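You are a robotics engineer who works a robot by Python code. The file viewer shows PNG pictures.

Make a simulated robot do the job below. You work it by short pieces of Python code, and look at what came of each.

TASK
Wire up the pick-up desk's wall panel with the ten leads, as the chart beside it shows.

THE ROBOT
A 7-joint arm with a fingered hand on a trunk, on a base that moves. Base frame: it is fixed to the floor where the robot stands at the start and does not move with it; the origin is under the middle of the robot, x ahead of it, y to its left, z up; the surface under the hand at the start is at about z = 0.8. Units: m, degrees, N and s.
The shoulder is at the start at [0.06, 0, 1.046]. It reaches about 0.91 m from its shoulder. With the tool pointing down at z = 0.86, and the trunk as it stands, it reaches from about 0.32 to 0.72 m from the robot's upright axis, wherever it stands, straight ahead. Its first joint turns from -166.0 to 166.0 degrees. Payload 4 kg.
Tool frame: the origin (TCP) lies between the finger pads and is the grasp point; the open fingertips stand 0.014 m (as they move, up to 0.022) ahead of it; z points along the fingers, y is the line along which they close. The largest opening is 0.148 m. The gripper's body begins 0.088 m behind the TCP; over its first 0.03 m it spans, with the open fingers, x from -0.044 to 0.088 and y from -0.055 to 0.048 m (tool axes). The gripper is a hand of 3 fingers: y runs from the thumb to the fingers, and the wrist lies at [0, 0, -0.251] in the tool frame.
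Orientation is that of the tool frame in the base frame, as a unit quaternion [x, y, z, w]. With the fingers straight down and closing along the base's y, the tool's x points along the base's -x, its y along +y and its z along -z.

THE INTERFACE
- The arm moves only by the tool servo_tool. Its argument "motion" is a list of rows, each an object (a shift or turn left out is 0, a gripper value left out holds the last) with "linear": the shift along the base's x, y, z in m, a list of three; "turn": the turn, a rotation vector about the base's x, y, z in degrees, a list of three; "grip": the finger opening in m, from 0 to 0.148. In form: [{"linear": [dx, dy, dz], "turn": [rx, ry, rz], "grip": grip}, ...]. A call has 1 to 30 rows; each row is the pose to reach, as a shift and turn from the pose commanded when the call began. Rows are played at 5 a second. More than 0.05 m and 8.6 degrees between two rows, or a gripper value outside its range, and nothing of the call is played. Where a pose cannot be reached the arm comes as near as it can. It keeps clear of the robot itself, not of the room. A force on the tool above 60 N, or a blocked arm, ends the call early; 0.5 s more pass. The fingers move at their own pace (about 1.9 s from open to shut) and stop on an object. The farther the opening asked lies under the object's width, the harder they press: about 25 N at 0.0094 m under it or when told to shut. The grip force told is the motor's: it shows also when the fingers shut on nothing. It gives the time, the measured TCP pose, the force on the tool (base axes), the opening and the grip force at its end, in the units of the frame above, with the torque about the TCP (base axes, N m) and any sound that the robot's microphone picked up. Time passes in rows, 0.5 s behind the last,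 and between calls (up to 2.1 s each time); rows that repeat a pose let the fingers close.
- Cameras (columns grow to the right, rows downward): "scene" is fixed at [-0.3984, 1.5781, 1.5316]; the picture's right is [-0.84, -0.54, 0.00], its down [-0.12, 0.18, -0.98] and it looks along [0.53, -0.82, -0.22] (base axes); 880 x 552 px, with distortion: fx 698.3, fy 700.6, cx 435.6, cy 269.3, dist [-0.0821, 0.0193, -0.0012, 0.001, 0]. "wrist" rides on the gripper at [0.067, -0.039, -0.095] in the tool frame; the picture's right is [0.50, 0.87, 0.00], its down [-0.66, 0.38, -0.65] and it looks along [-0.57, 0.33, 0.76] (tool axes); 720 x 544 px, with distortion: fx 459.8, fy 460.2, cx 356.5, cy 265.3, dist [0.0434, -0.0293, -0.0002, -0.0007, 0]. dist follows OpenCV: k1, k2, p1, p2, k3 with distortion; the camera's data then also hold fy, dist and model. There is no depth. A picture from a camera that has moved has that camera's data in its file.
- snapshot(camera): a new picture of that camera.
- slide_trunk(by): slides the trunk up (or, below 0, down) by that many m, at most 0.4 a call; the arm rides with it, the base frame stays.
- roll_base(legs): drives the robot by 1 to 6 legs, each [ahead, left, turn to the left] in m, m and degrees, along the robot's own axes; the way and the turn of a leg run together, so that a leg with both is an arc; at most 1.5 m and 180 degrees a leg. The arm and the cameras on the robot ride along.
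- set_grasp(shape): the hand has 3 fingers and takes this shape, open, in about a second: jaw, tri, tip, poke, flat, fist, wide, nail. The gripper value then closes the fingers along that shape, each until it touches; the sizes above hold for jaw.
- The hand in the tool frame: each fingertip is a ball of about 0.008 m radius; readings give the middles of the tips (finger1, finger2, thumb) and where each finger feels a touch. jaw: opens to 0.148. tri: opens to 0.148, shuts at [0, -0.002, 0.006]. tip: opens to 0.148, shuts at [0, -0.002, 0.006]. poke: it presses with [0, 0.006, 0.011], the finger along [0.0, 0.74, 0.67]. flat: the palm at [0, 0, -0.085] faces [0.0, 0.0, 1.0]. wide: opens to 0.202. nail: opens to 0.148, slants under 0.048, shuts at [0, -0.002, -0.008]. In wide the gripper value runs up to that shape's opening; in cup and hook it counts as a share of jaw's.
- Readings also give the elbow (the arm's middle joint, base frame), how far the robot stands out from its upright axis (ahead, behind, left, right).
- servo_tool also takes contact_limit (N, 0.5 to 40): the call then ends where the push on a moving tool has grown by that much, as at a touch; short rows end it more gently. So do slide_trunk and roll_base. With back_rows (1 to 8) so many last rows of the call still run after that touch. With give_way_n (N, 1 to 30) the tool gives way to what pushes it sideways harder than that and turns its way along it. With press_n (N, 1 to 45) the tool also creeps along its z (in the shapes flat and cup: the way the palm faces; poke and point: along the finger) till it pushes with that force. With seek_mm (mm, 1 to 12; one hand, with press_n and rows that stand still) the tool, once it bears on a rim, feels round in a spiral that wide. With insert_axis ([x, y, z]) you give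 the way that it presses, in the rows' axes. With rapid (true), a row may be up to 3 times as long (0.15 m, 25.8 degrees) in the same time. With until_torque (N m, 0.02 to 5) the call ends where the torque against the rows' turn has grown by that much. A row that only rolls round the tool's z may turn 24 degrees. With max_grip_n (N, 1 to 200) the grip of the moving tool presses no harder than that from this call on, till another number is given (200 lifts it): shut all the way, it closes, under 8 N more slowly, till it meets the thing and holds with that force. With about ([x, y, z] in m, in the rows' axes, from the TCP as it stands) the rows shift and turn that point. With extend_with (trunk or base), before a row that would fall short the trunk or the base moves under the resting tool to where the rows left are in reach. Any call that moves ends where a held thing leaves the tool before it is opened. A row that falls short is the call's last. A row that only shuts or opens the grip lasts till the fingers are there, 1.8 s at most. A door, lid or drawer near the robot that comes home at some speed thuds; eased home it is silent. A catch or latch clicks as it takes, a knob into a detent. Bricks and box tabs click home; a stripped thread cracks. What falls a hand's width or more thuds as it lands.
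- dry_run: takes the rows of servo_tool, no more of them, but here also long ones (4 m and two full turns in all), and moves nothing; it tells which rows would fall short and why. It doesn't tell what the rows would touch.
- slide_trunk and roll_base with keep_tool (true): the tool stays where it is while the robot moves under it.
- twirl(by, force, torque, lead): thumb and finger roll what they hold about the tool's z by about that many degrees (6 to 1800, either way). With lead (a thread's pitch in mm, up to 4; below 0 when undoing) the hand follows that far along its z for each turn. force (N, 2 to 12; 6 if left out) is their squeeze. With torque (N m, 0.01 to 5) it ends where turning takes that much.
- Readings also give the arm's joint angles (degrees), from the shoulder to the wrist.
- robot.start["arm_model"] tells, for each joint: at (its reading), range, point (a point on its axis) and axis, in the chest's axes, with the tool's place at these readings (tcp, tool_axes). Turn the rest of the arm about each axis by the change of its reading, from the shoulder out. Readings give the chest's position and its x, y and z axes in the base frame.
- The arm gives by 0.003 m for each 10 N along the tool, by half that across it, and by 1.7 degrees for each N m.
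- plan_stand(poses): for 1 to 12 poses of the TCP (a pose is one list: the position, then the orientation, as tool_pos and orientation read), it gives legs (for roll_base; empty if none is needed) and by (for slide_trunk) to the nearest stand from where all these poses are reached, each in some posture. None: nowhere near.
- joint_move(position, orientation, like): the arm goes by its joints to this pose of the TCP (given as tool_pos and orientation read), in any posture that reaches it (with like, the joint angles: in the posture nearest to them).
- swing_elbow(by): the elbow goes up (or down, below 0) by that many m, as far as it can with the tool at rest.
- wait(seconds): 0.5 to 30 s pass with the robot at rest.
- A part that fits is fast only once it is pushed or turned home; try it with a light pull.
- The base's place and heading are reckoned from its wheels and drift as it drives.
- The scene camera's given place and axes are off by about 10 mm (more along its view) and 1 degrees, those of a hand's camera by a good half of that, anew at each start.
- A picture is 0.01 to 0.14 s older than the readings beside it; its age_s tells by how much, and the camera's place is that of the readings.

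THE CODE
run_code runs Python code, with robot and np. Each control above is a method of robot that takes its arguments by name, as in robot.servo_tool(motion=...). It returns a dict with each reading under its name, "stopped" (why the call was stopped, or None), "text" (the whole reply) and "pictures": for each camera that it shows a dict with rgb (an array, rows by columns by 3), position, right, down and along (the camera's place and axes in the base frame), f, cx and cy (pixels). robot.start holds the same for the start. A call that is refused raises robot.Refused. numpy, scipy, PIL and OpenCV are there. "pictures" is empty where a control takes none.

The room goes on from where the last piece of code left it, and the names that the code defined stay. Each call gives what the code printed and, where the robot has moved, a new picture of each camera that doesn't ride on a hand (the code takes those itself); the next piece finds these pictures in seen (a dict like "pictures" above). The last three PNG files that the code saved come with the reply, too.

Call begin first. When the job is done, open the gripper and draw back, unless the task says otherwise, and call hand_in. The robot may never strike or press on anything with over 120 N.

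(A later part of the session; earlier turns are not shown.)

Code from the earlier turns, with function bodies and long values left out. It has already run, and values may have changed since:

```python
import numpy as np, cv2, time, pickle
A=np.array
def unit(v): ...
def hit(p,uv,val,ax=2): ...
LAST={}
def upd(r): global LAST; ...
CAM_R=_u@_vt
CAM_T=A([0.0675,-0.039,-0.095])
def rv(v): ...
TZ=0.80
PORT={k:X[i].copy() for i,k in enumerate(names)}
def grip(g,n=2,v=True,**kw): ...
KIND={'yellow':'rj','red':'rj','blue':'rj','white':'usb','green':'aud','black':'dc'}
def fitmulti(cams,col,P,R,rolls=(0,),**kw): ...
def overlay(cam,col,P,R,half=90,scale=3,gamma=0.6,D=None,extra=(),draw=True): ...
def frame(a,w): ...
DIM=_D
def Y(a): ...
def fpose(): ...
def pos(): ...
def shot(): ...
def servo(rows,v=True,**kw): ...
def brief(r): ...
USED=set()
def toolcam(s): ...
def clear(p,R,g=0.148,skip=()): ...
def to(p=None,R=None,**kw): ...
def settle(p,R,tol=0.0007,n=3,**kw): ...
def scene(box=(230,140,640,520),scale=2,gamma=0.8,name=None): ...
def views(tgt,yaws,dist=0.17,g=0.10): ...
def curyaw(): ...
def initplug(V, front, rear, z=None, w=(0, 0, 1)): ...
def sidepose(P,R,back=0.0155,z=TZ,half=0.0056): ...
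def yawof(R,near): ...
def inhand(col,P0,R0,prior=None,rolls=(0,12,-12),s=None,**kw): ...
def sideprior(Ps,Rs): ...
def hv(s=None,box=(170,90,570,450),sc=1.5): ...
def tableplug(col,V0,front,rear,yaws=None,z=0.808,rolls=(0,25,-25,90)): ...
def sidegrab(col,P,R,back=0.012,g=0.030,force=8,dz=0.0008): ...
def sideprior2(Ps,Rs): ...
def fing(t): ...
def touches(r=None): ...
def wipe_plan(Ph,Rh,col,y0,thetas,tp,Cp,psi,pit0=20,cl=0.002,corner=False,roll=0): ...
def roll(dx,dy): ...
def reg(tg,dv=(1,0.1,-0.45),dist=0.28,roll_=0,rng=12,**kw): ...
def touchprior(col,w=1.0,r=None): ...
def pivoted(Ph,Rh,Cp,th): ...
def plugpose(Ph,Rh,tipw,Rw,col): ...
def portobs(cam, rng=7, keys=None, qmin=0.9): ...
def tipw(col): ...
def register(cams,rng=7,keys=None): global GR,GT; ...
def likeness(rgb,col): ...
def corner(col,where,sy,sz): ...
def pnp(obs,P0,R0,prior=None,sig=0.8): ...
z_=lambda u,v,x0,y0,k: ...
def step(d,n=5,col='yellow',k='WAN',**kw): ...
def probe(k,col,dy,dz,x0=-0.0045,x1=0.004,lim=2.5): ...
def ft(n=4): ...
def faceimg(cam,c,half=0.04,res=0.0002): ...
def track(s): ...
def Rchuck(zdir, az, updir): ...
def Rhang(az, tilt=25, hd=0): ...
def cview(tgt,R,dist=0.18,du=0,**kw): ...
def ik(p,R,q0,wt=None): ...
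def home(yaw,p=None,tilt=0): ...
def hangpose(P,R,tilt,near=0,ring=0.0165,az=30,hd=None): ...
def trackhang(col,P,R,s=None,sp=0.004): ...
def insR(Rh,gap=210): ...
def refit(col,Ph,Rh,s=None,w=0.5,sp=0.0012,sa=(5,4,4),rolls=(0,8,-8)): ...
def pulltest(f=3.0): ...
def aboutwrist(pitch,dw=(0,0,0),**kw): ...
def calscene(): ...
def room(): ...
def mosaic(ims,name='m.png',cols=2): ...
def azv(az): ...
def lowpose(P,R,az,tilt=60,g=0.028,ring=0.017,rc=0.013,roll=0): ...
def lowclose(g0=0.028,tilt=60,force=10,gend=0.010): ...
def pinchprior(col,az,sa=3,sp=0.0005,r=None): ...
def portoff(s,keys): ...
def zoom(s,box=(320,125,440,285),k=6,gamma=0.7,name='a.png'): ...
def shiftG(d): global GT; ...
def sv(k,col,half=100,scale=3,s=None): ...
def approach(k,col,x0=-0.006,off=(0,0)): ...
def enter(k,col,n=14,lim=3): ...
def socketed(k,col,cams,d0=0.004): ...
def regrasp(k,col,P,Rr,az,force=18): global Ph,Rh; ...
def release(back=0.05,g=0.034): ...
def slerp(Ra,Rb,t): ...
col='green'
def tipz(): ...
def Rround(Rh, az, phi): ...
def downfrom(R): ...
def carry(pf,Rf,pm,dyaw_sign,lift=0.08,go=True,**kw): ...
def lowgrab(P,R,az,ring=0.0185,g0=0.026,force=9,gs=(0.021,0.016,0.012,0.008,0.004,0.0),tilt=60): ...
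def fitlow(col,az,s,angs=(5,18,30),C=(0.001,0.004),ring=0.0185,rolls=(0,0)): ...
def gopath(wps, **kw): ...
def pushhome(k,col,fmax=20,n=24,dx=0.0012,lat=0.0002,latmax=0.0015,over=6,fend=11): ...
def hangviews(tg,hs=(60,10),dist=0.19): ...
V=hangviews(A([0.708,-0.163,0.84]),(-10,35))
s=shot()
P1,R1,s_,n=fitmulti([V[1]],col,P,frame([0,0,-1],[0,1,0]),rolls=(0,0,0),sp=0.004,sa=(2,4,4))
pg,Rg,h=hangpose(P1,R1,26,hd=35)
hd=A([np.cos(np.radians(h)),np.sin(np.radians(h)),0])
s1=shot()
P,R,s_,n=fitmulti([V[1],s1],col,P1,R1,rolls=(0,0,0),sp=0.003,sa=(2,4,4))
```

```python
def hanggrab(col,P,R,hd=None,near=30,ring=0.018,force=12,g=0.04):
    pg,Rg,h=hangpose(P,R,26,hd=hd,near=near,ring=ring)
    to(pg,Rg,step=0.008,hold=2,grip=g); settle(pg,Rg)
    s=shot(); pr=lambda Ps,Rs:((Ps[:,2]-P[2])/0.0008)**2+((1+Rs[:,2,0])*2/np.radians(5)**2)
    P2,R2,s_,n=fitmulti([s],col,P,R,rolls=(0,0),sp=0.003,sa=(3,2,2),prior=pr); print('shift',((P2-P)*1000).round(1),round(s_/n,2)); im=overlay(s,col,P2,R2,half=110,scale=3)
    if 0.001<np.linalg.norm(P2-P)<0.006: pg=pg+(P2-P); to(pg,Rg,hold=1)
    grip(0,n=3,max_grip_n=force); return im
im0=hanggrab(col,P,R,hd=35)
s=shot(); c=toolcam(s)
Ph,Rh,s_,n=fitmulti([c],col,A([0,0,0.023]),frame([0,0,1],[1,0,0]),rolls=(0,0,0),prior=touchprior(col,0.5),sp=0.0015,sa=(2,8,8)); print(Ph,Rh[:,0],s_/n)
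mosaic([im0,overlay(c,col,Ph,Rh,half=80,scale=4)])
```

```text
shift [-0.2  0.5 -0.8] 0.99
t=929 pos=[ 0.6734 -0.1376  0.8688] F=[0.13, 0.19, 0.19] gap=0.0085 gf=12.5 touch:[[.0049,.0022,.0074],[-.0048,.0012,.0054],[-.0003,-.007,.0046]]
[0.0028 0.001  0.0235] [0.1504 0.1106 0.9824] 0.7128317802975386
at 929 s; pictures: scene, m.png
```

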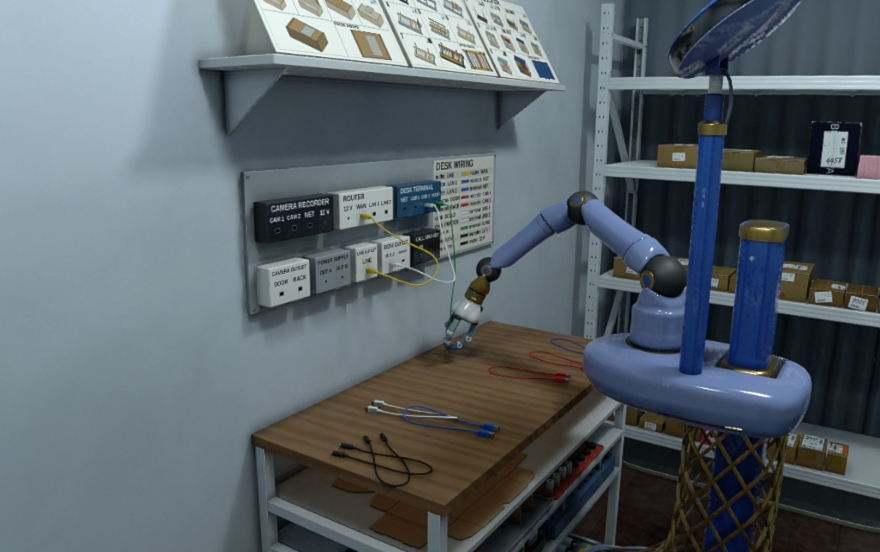

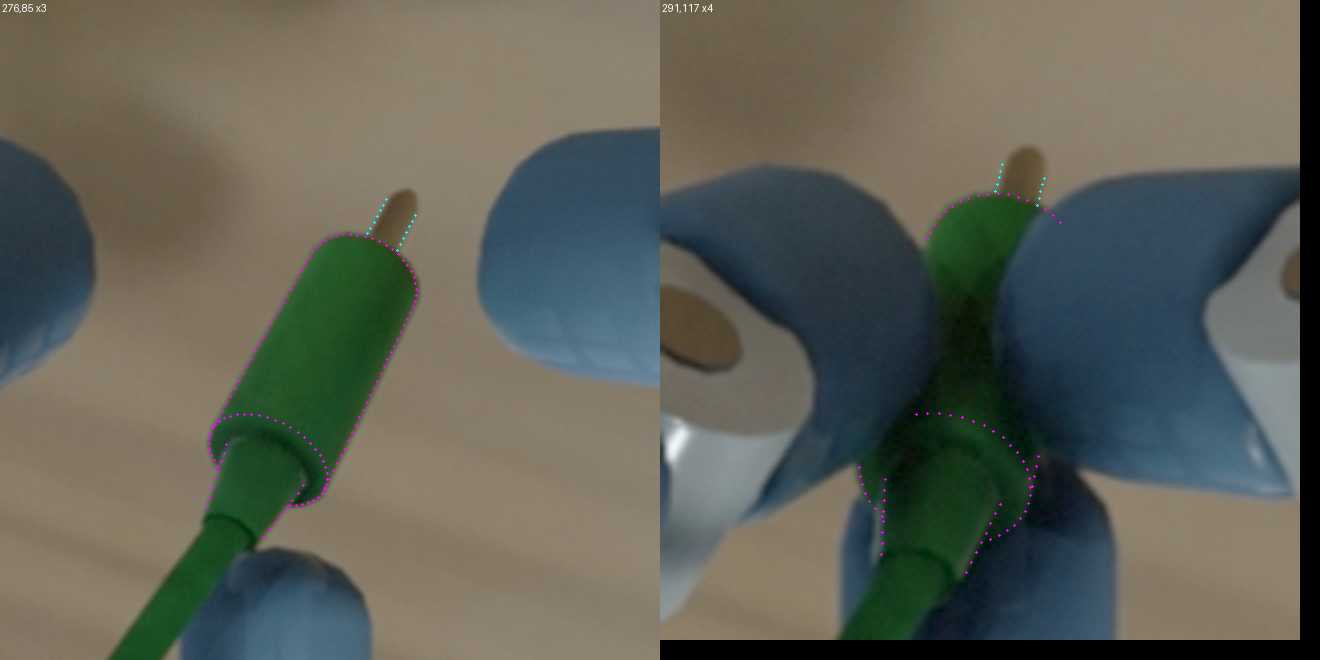

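```python
K='IN'
Rt=Rround(Rh,210,35); Rw=Rt@Rh
pf,Rf=plugpose(Ph,Rh,PORT[K]+[-0.03,0,0],Rw,col); p0,R0=fpose(); print(pf)
wps=[(A([0.67,-0.17,0.93]),R0),(A([0.66,-0.20,1.02]),slerp(R0,Rf,0.45)),(A([0.665,-0.20,1.10]),slerp(R0,Rf,0.85)),(A([0.675,-0.18,1.135]),Rf)]
gopath(wps,hold=1,v=True,step=0.02); im0=scene((330,150,560,340),4)
r=to(pf,Rf,step=0.01,hold=2,contact_limit=4,v=True); print(LAST['joint angles'])
s=shot(); c=toolcam(s)
Ph,Rh,s_,n=fitmulti([c],col,Ph,Rh,rolls=(0,0,0),prior=touchprior(col,0.5),sp=0.0015,sa=(2,8,8)); print(Ph,Rh[:,0],s_/n)
d=portoff(s,[K])
mosaic([im0,scene((330,150,560,340),4),overlay(c,col,Ph,Rh,half=110,scale=3.5),hv(s,(0,0,720,544),1.2)])
```

```text
[ 0.6807 -0.0875  1.1339]
t=934 pos=[ 0.6766 -0.1787  1.1343] F=[0.3, -0.1, 0.0] gap=0.0084 gf=11.7 touch:[[.0036,.0021,.0062],[-.0059,.0019,.0052],[.0003,-.0067,.0054]]
t=939 pos=[ 0.6803 -0.0881  1.1332] F=[0.1, 0.14, -0.48] gap=0.0083 gf=12.1 touch:[[.0042,.0022,.0058],[-.0056,.0027,.0044],[.0006,-.0085,.0053]]
[37.1, 65.0, 63.5, 121.4, -0.8, -87.7, -139.0]
[ 0.0019 -0.0002  0.0235] [0.1254 0.0576 0.9904] 0.5845265527355629
port offsets {'IN': array([-0. ,  0.9])}
at 939 s; pictures: scene, m.png
```

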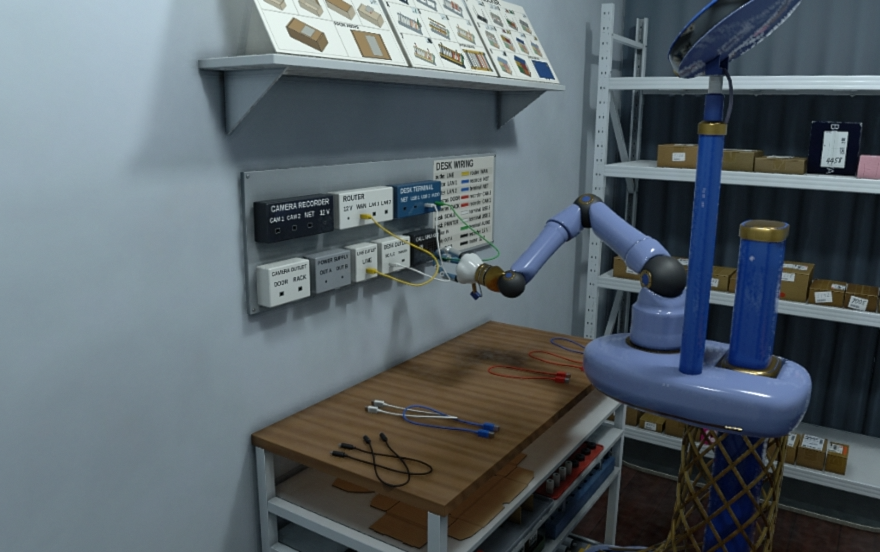

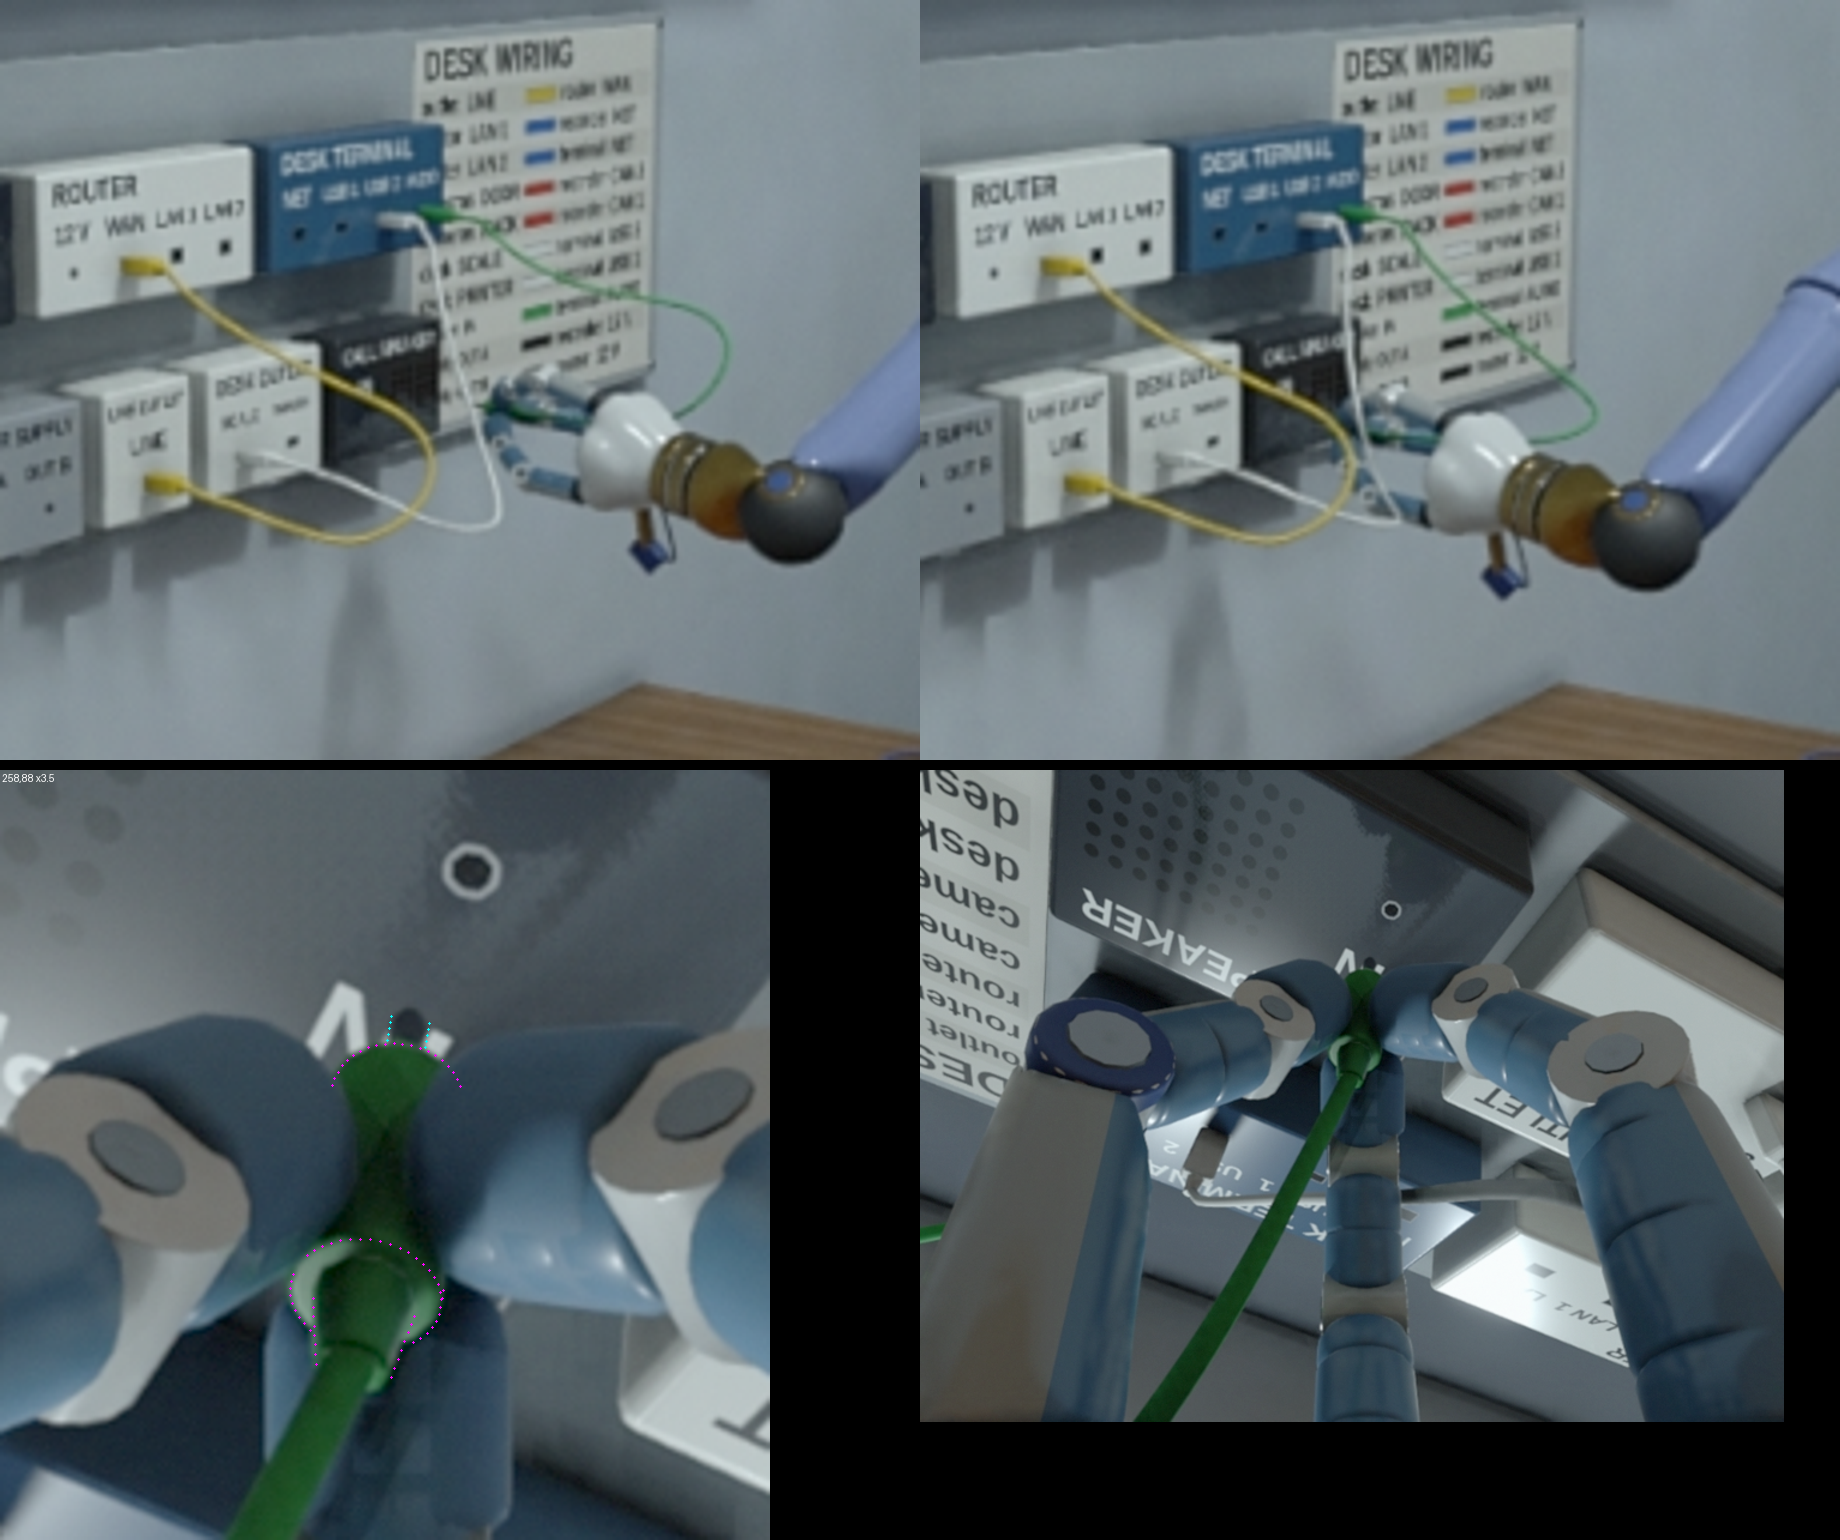

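```python
shiftG(d[K]); grip(0,n=1,max_grip_n=15,v=False)
s=shot(); c=toolcam(s)
Ph,Rh,s_,n=fitmulti([c],col,Ph,Rh,rolls=(0,0),prior=touchprior(col,0.5),sp=0.001,sa=(2,4,4)); print(Ph,Rh[:,0],s_/n)
Rt=Rround(Rh,210,35); Rw=Rt@Rh
approach(K,col,x0=-0.007)
s=shot(); im1=sv(K,col,s=s,half=70,scale=5)
t=enter(K,col,n=14,lim=2.5)
s=shot(); im2=sv(K,col,s=s,half=70,scale=5)
mosaic([im1,im2])
```

```text
[ 0.0022 -0.0004  0.0224] [0.1039 0.0665 0.9924] 0.673798104797166
tip-port [-6.9  0.   0. ]
t=944 pos=[ 0.7091 -0.086   1.134 ] F=[-2.6, -0.4, 0.3] gap=0.0086 gf=14.6 STOPPED: stopped in row 8: the force on the tool changed by as much as was asked touch:[[.0038,.0022,.0062],[-.0062,.0021,.0055],[.0004,-.0073,.0049]]
tip-port [-2.8  1.4 -0.6]
at 943 s; pictures: scene, m.png
```

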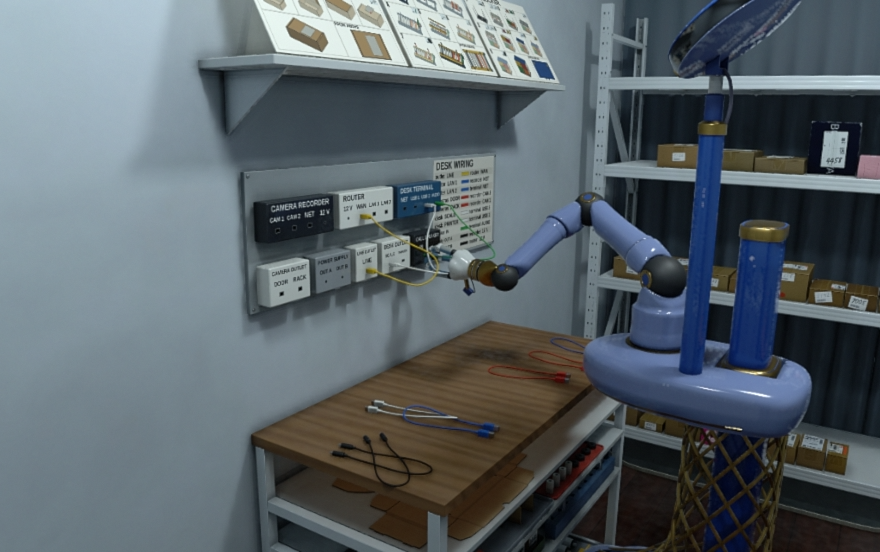

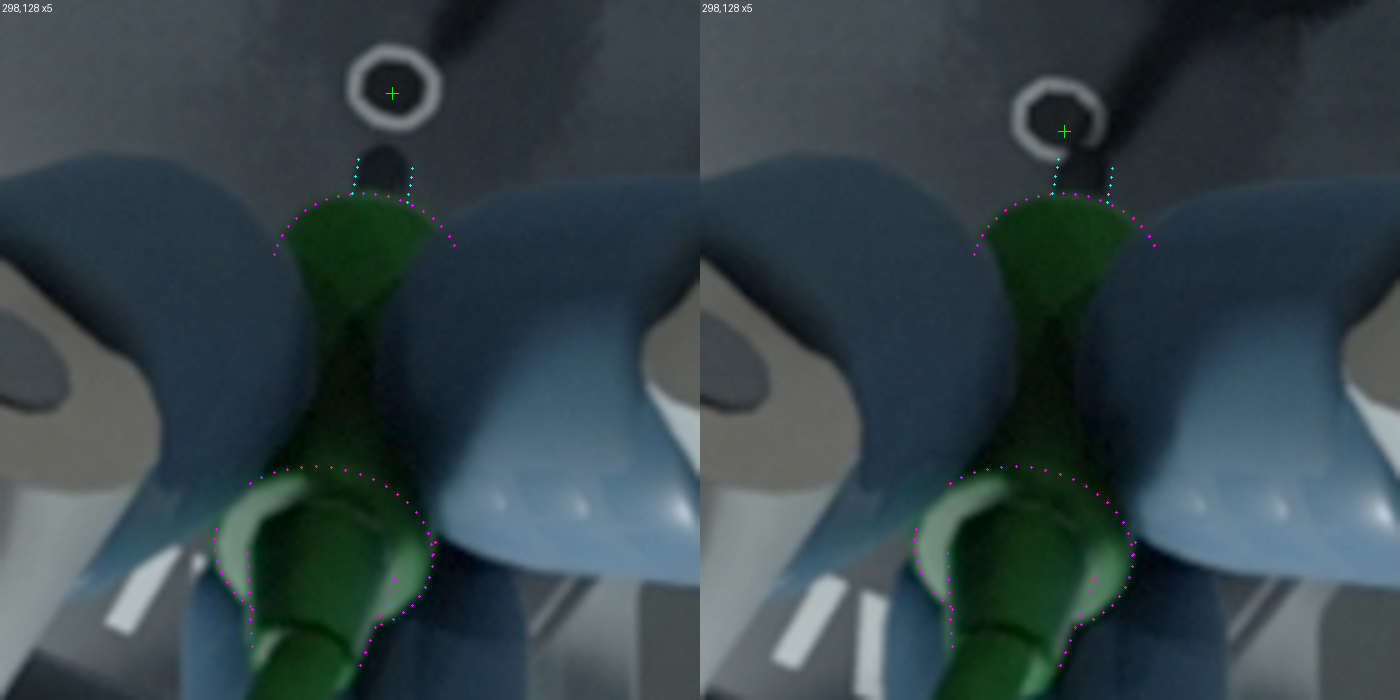

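```python
def fixtip(s,pin,hole,back=0.0025):
    # at contact: shift by what lies between the pin and the hole in the picture
    e=hit(s,hole,PORT[K][0],0)-hit(s,pin,PORT[K][0],0); print('shift',(e*1000).round(1)); tg=pos()+e
    servo([{'linear':[-back,0,0]}]*2+[{'linear':[-back,e[1],e[2]]}]*2,v=False)
    for i in range(4):
        d=tg-pos()
        if np.hypot(d[1],d[2])<0.0005: break
        servo([{'linear':[0,d[1],d[2]]}]*2,v=False)
    print('left',((tg-pos())*1000).round(1)); return tg
def creep(tg,dx=0.001,n=8,fmax=3.0):
    # forward in small steps, holding the sideways place while free
    log=[]
    for i in range(n):
        d=tg-pos(); F=A(LAST.get('mean force',[0,0,0])); l=np.clip(d[1:]*0.7,-0.0008,0.0008)*(abs(d[1:])>0.0004)*(F[0]>-1.2)
        r=servo([{'linear':[dx,l[0],l[1]]}]*3,v=False); F=A(r.get('mean force',r['contact_force'])); d=(pos()-tg)*1000
        log.append('%.1f,%.1f,%.1f:%.1f'%(*d,-F[0]))
        if F[0]<-fmax: break
    print(' | '.join(log))
tg=fixtip(s,(374.4,161.3),(369.6,151.6))
creep(tg,n=9,fmax=4)
s=shot(); sv(K,col,s=s,half=70,scale=5).save('a.png')
```

```text
shift [ 0.  -3.  -2.4]
left [ 3.   0.3 -0.3]
-0.9,-0.8,-0.1:-0.4 | 0.2,0.3,-0.1:-0.1 | 1.0,0.7,0.7:-0.3 | 1.6,0.8,0.7:0.5 | 2.7,-0.7,-0.6:0.9 | 3.2,-0.7,-0.5:2.0 | 4.3,-0.2,0.0:3.0 | 4.6,0.0,0.1:3.0 | 5.7,0.5,0.2:4.8
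at 951 s; pictures: scene, a.png
```

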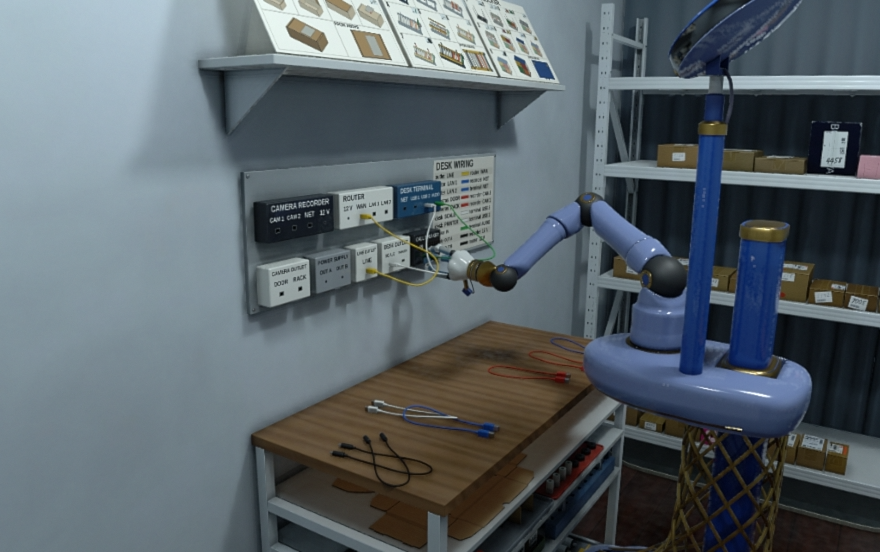

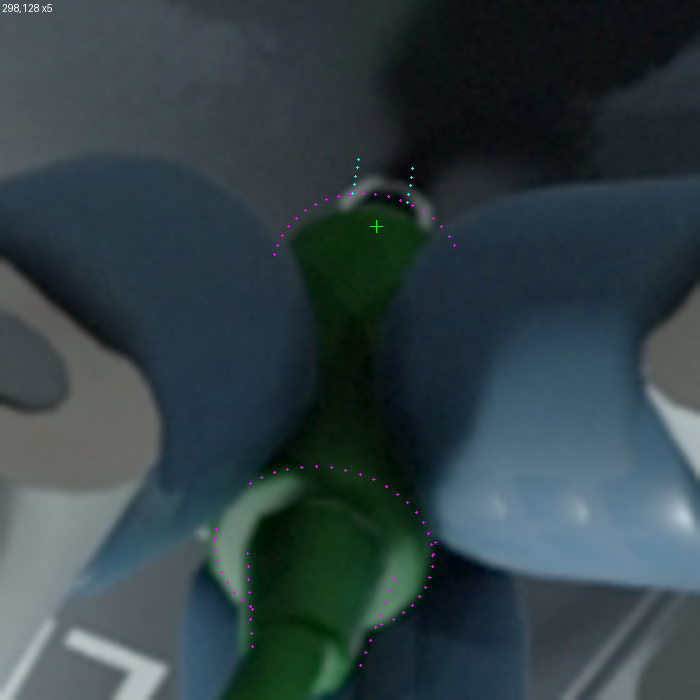

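```python
ok=pushhome(K,col,fmax=16,n=16)
if ok:
    pulltest(2.0); r=release(back=0.03,g=0.045); USED.add(K)
    s=shot(); Ps,Rs=socketed(K,col,[s]); im1=overlay(s,col,Ps,Rs,half=90,scale=4)
else: im1=sv(K,col)
mosaic([im1,scene((330,150,560,340),4)])
```

```text
5.3:2(0.8,0.5) | 6.1:3(0.5,0.5) | 5.7:4(1.5,0.5) | 6.5:6(0.6,0.2) | 7.7:8(0.4,0.2) | 8.1:9(0.3,0.0) | 7.8:11(0.7,-0.2) | 10.0:11(0.7,0.5) | 11.3:9(1.0,0.8) heard: snap | 12.3:10(0.7,1.4) | 12.6:11(0.4,0.9)
t=958 pos=[ 0.7245 -0.0883  1.1318] F=[-11.18, 0.39, 0.88] gap=0.0093 gf=15.3 touch:[[.0042,.0025,.0057],[-.0062,.0022,.0055],[-.0001,-.0061,.0046]]
pull 0.4:-7.5 | -0.2:-2.5 | -1.1:1.3 | -1.2:3.1
t=965 pos=[ 0.6933 -0.0905  1.133 ] F=[-1.4, 0.1, 0.0] gap=0.0457 gf=0.1
IN shoulder-port [-2.  -0.4 -0.3] [1.   0.02 0.02]
at 965 s; pictures: scene, m.png
```

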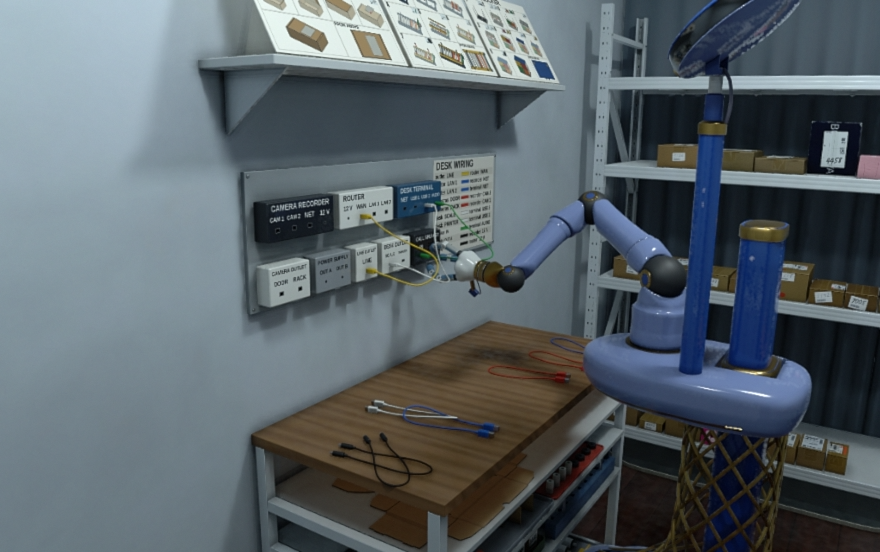

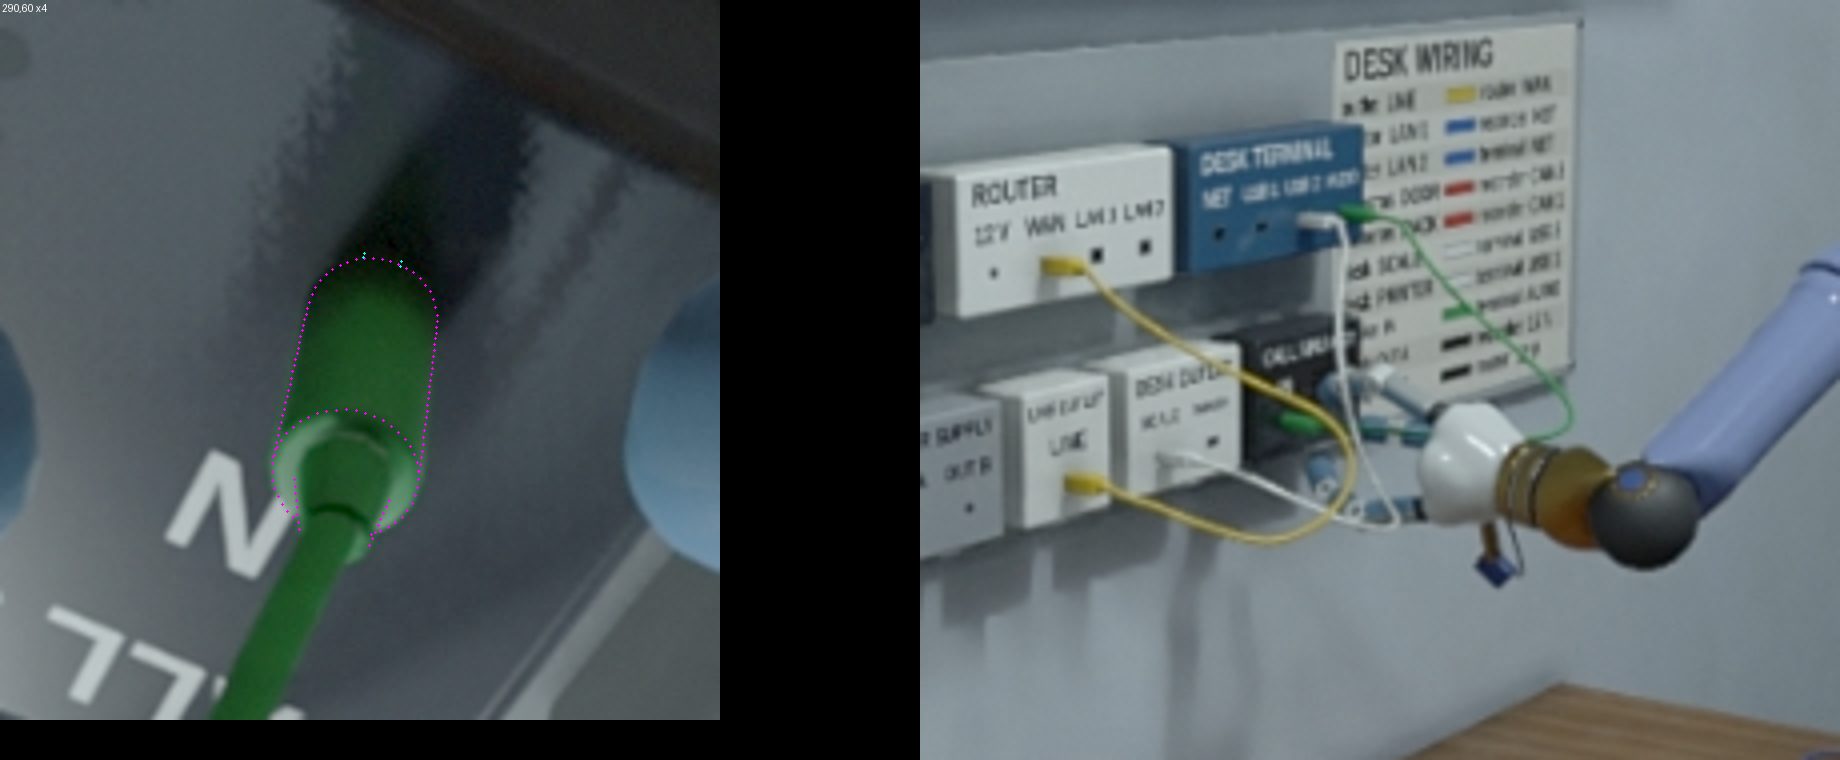

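```python
r=to(pos()+[-0.09,-0.015,0],step=0.01,contact_limit=2.5,v=True)
im0=scene((330,150,560,340),4)
if not r['stopped']:
    r=upd(robot.roll_base(legs=[[-0.09,0,0]],contact_limit=3)); print(brief(r))
mosaic([im0,scene((330,150,560,340),4)])
```

```text
t=969 pos=[ 0.6037 -0.1045  1.1329] F=[-0.8, -0.5, 0.2] gap=0.0457 gf=0.0
t=971 pos=[ 0.5134 -0.1025  1.1318] F=[0.2, 0.1, 0.7] gap=0.0457 gf=0.0
at 971 s; pictures: scene, m.png
```

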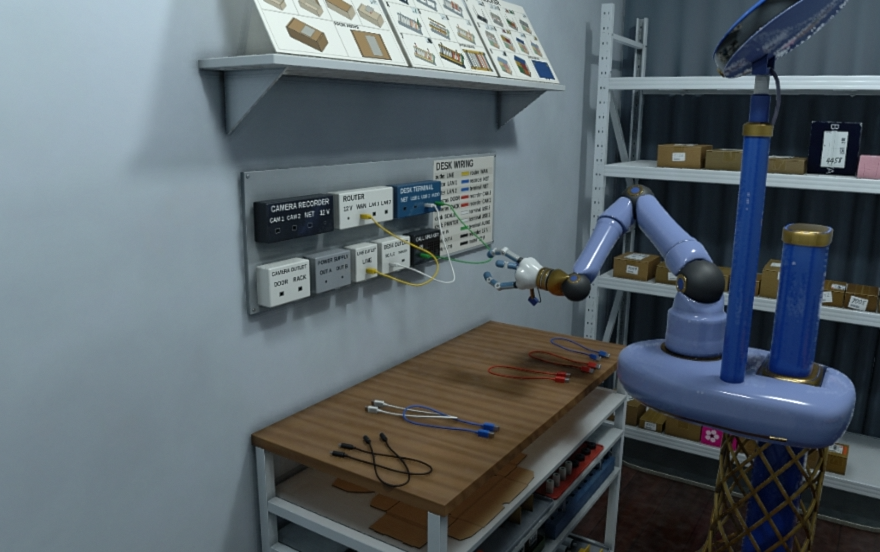

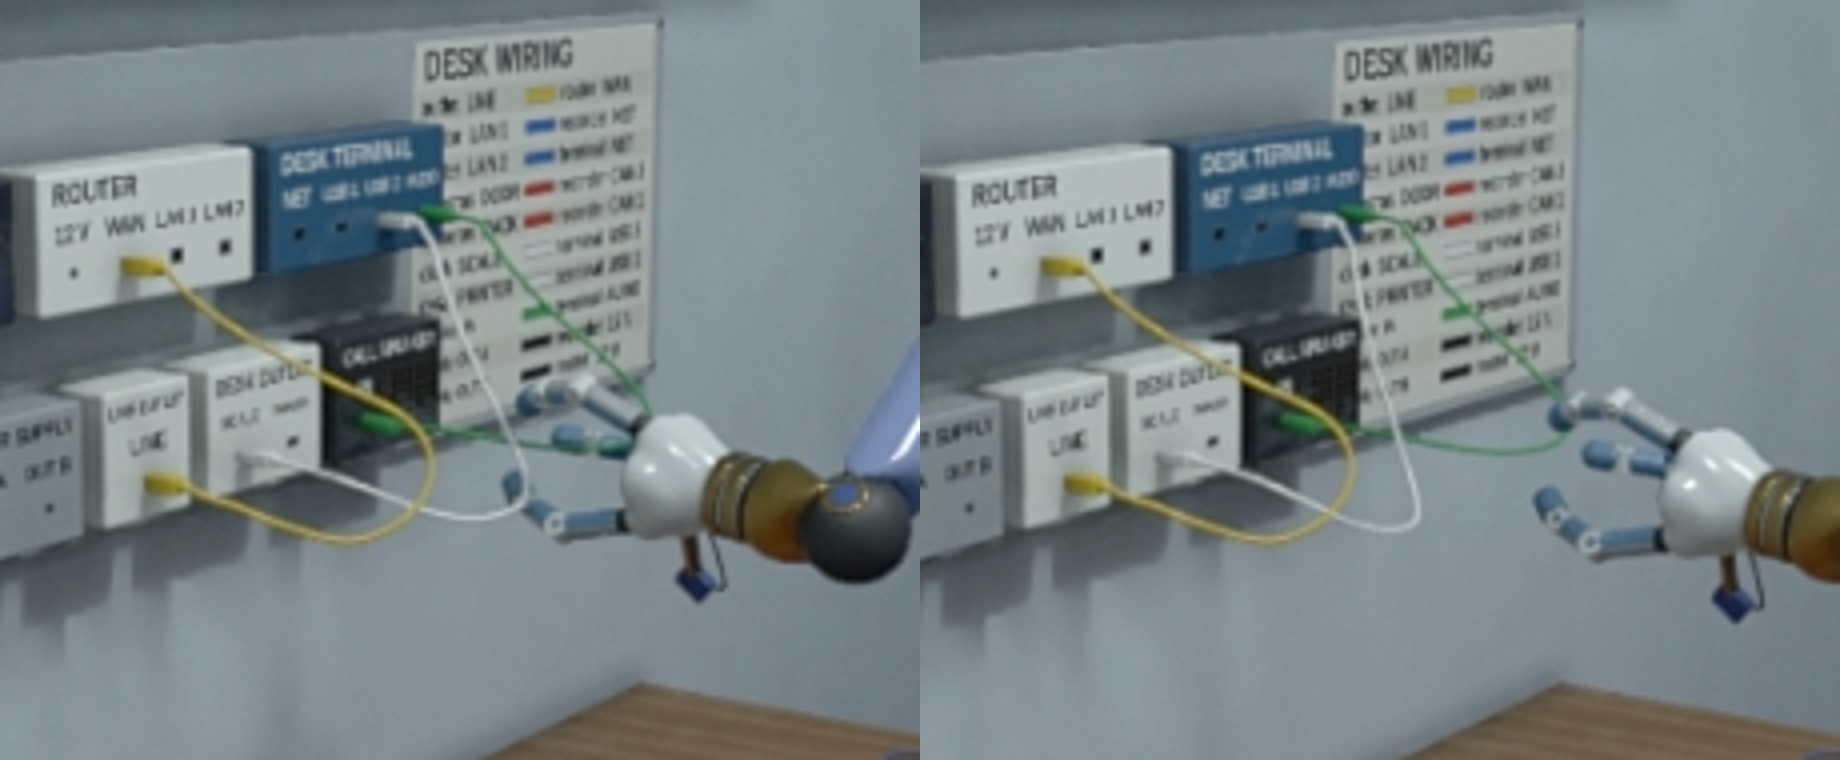

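```python
aboutwrist(70,dw=(0.03,0,0.10),v=True)
roll(0.09,0.28)
home(0,p=[0.44,0.14,1.08])
c=reg([0.748,0.2,1.21],dv=(1,0.1,-0.35),dist=0.36,grip=0.12)
home(0,p=[0.44,0.14,1.05])
V0=views(A([0.50,0.23,0.806]),[30],dist=0.30,g=0.148)
hv(V0[0],(0,0,720,544),2).save('a.png')
```

```text
t=976 pos=[ 0.4015 -0.1041  0.9841] F=[-0.1, 0.3, -0.4] gap=0.0454 gf=0.0
t=978 pos=[0.4977 0.1776 0.9823] F=[-0.3, -1.2, -0.1] gap=0.0454 gf=0.0 base [0.006 0.143 1.148]
t=980 pos=[0.4405 0.1393 1.0792] F=[0.1, 0.8, -0.4] gap=0.0454 gf=0.1 [-2.9, 8.2, -2.8, 114.9, 0.5, 57.0, -90.7]
register ['LAN2', 'R12', 'LAN1', 'OUTB', 'CNET', 'C12', 'OUTA'] [-1.85  2.4   0.99  0.24] max res 0.2
t=985 pos=[0.4406 0.1404 1.0502] F=[0.3, 0.1, -1.1] gap=0.1177 gf=0.1 [-1.7, 10.9, -1.5, 117.3, 0.4, 51.7, -90.5]
at 987 s; pictures: scene, a.png
```

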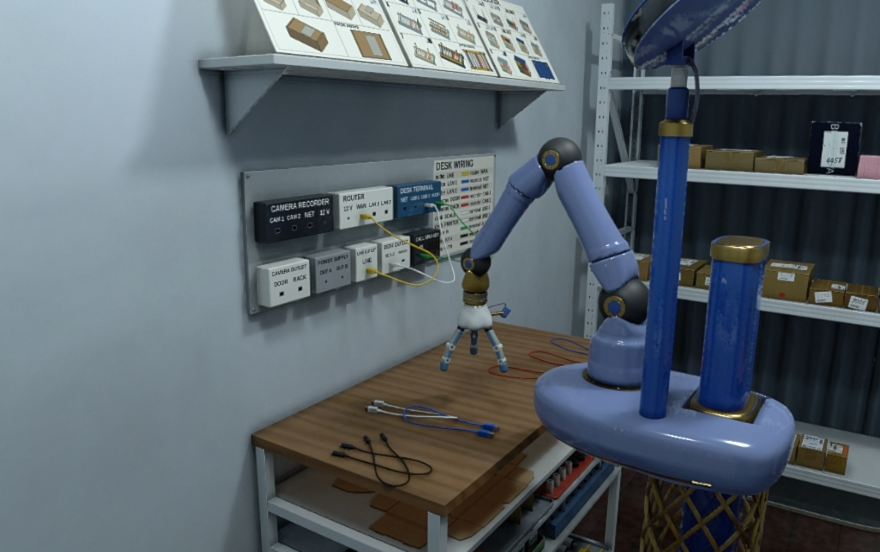

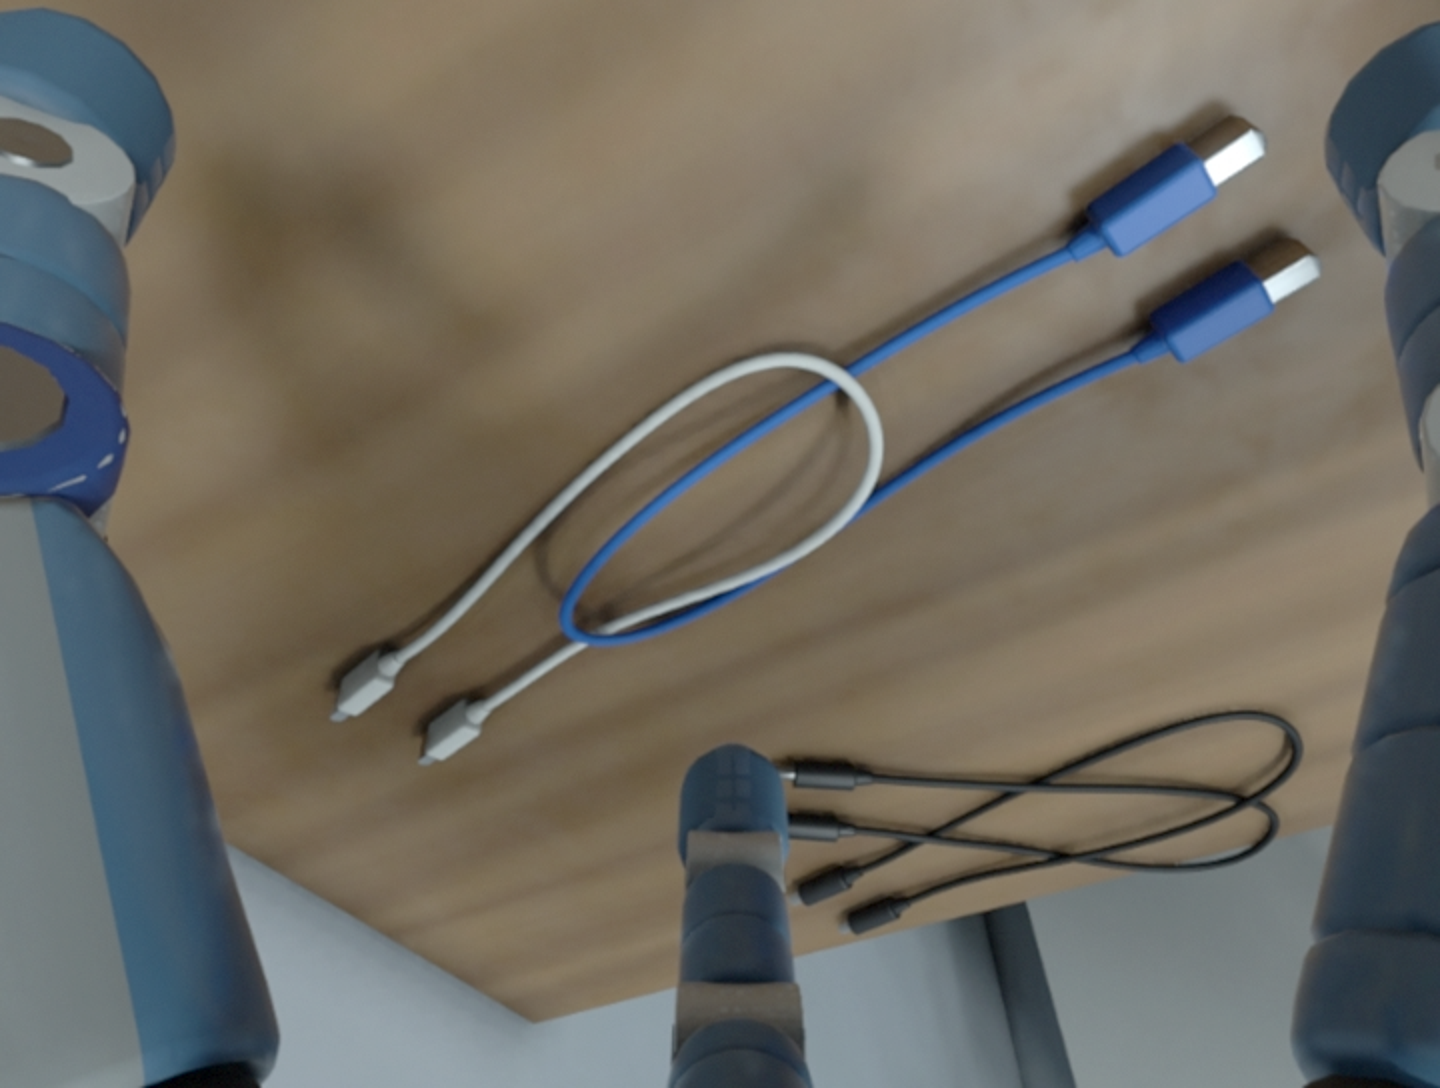

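```python
col='white'
P,R=initplug(V0,[(173,351)],[(191,332)],z=0.805); print(P,R[:,0])
V=[cview(P-0.01*R[:,0],rv([0,-t,0])@Y(a),0.17,grip=0.11) for a,t in ((40,20),(110,25))]
P,R,s_,n=fitmulti(V,col,P,R,rolls=(0,90,70,110,45,135),sp=0.004); print(P,R.round(2),s_/n)
mosaic([overlay(v,col,P,R,half=90,scale=4.5) for v in V])
```

```text
[0.6743 0.2405 0.805 ] [0.9419 0.3359 0.    ]
Traceback (most recent call last):
  File "code149", line 3, in <module>
    V=[cview(P-0.01*R[:,0],rv([0,-t,0])@Y(a),0.17,grip=0.11) for a,t in ((40,20),(110,25))]
       ~~~~~^^^^^^^^^^^^^^^^^^^^^^^^^^^^^^^^^^^^^^^^^^^^^^^^
  File "code70", line 7, in cview
    p=A(tgt)-R@(CAM_T+EX[:3]/1000+CAM_R[:,2]*dist+CAM_R[:,1]*du); to(p,R,hold=2,**{'step':0.03,'astep':8,**kw}); return shot()
                                                                  ~~^^^^^^^^^^^^^^^^^^^^^^^^^^^^^^^^^^^^^^^^^^^
RuntimeError: clearance (-0.014, 'table', 0)
at 987 s; pictures: none, as the robot has not moved
```

```python
az=30
def deskviews(P,R,az,g=0.07):
    a=unit([R[0,0],R[1,0],0]); out=[]
    for t,dist in ((10,0.185),(52,0.20)):
        t=np.radians(t); Rv=Rchuck(a*np.sin(t)+A([0,0,-np.cos(t)]),az,a*np.cos(t)+A([0,0,np.sin(t)]))
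        tg=P-0.01*R[:,0]; p=tg-Rv@(CAM_T+CAM_R[:,2]*dist+CAM_R[:,1]*(-0.025))
        while clear(p,Rv,g)[0]<0.012: p=p+[0,0,0.005]
        to(p,Rv,hold=2,grip=g,step=0.03,astep=8); out.append(shot())
    return out
a=unit([R[0,0],R[1,0],0]); Rv=Rchuck([0,0,-1],az,a); print(yawof(Rv,-120))
home(yawof(Rv,-120),p=[0.48,0.25,1.0])
V=deskviews(P,R,az); print(LAST['joint angles'])
P,R,s_,n=fitmulti(V,col,P,R,rolls=(0,90,70,110,45,135),sp=0.004); print(P,R.round(2),s_/n)
mosaic([overlay(v,col,P,R,half=90,scale=4.5) for v in V])
```

```text
-130.3730851040906
t=990 pos=[0.481  0.2505 1.0002] F=[0.3, 0.1, -0.1] gap=0.1479 gf=0.1 [-17.1, 23.5, -2.2, 109.1, 1.0, 47.3, 54.2]
[9.8, 53.2, 18.9, 121.4, -6.4, -41.8, 41.7]
[0.6672 0.2347 0.8088] [[ 0.97 -0.11  0.21]
 [ 0.23  0.43 -0.87]
 [ 0.01  0.9   0.44]] 0.5420635837604922
at 994 s; pictures: scene, m.png
```

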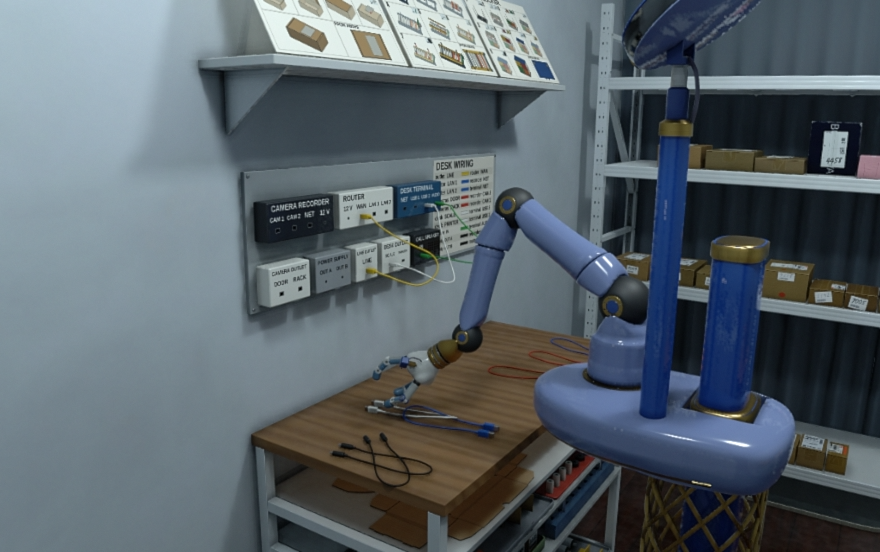

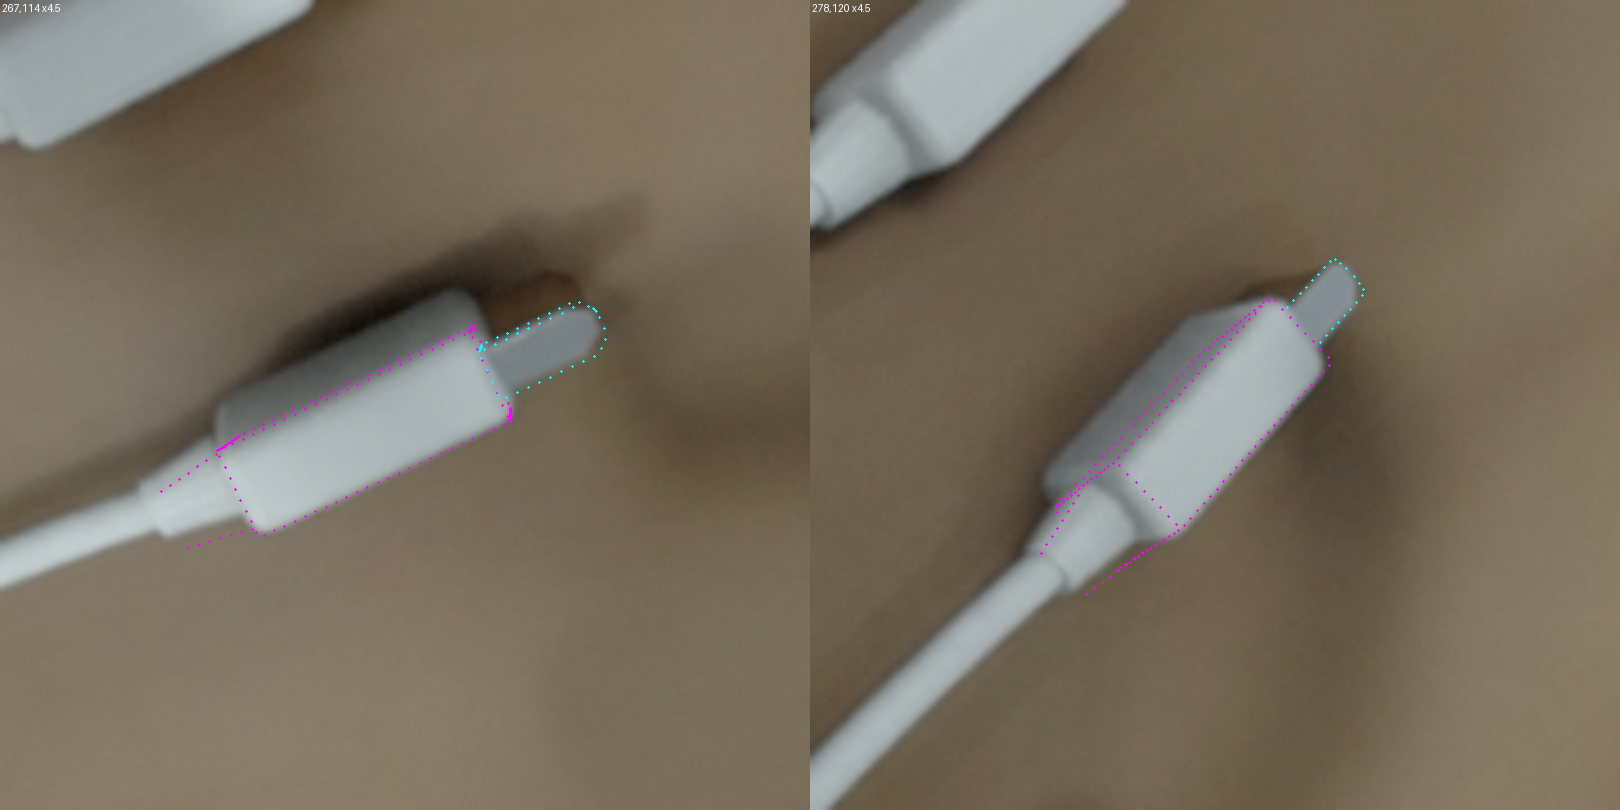

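```python
def standfit(V,col,P,R,sp=0.002):
    Rz0=frame([R[0,0],R[1,0],0],[0,0,1]); P0=A([P[0],P[1],TZ+DIM[KIND[col]]['W']/2+0.0003])
    pr=lambda Ps,Rs:(Rs[:,2,2]/np.radians(4))**2
    P,R,s_,n=fitmulti(V,col,P0,Rz0,rolls=(0,0,5,-5),sp=sp,sa=(4,4,4),prior=pr); print(P,R[:,0].round(2),R[:,1].round(2),round(s_/n,2)); return P,R
P,R=standfit(V,col,P+[0,0.003,0],R)
mosaic([overlay(v,col,P,R,half=90,scale=4.5) for v in V])
```

```text
[0.6668 0.2362 0.8083] [ 0.97  0.23 -0.01] [-0.03  0.2   0.98] 0.54
at 994 s; pictures: m.png
```

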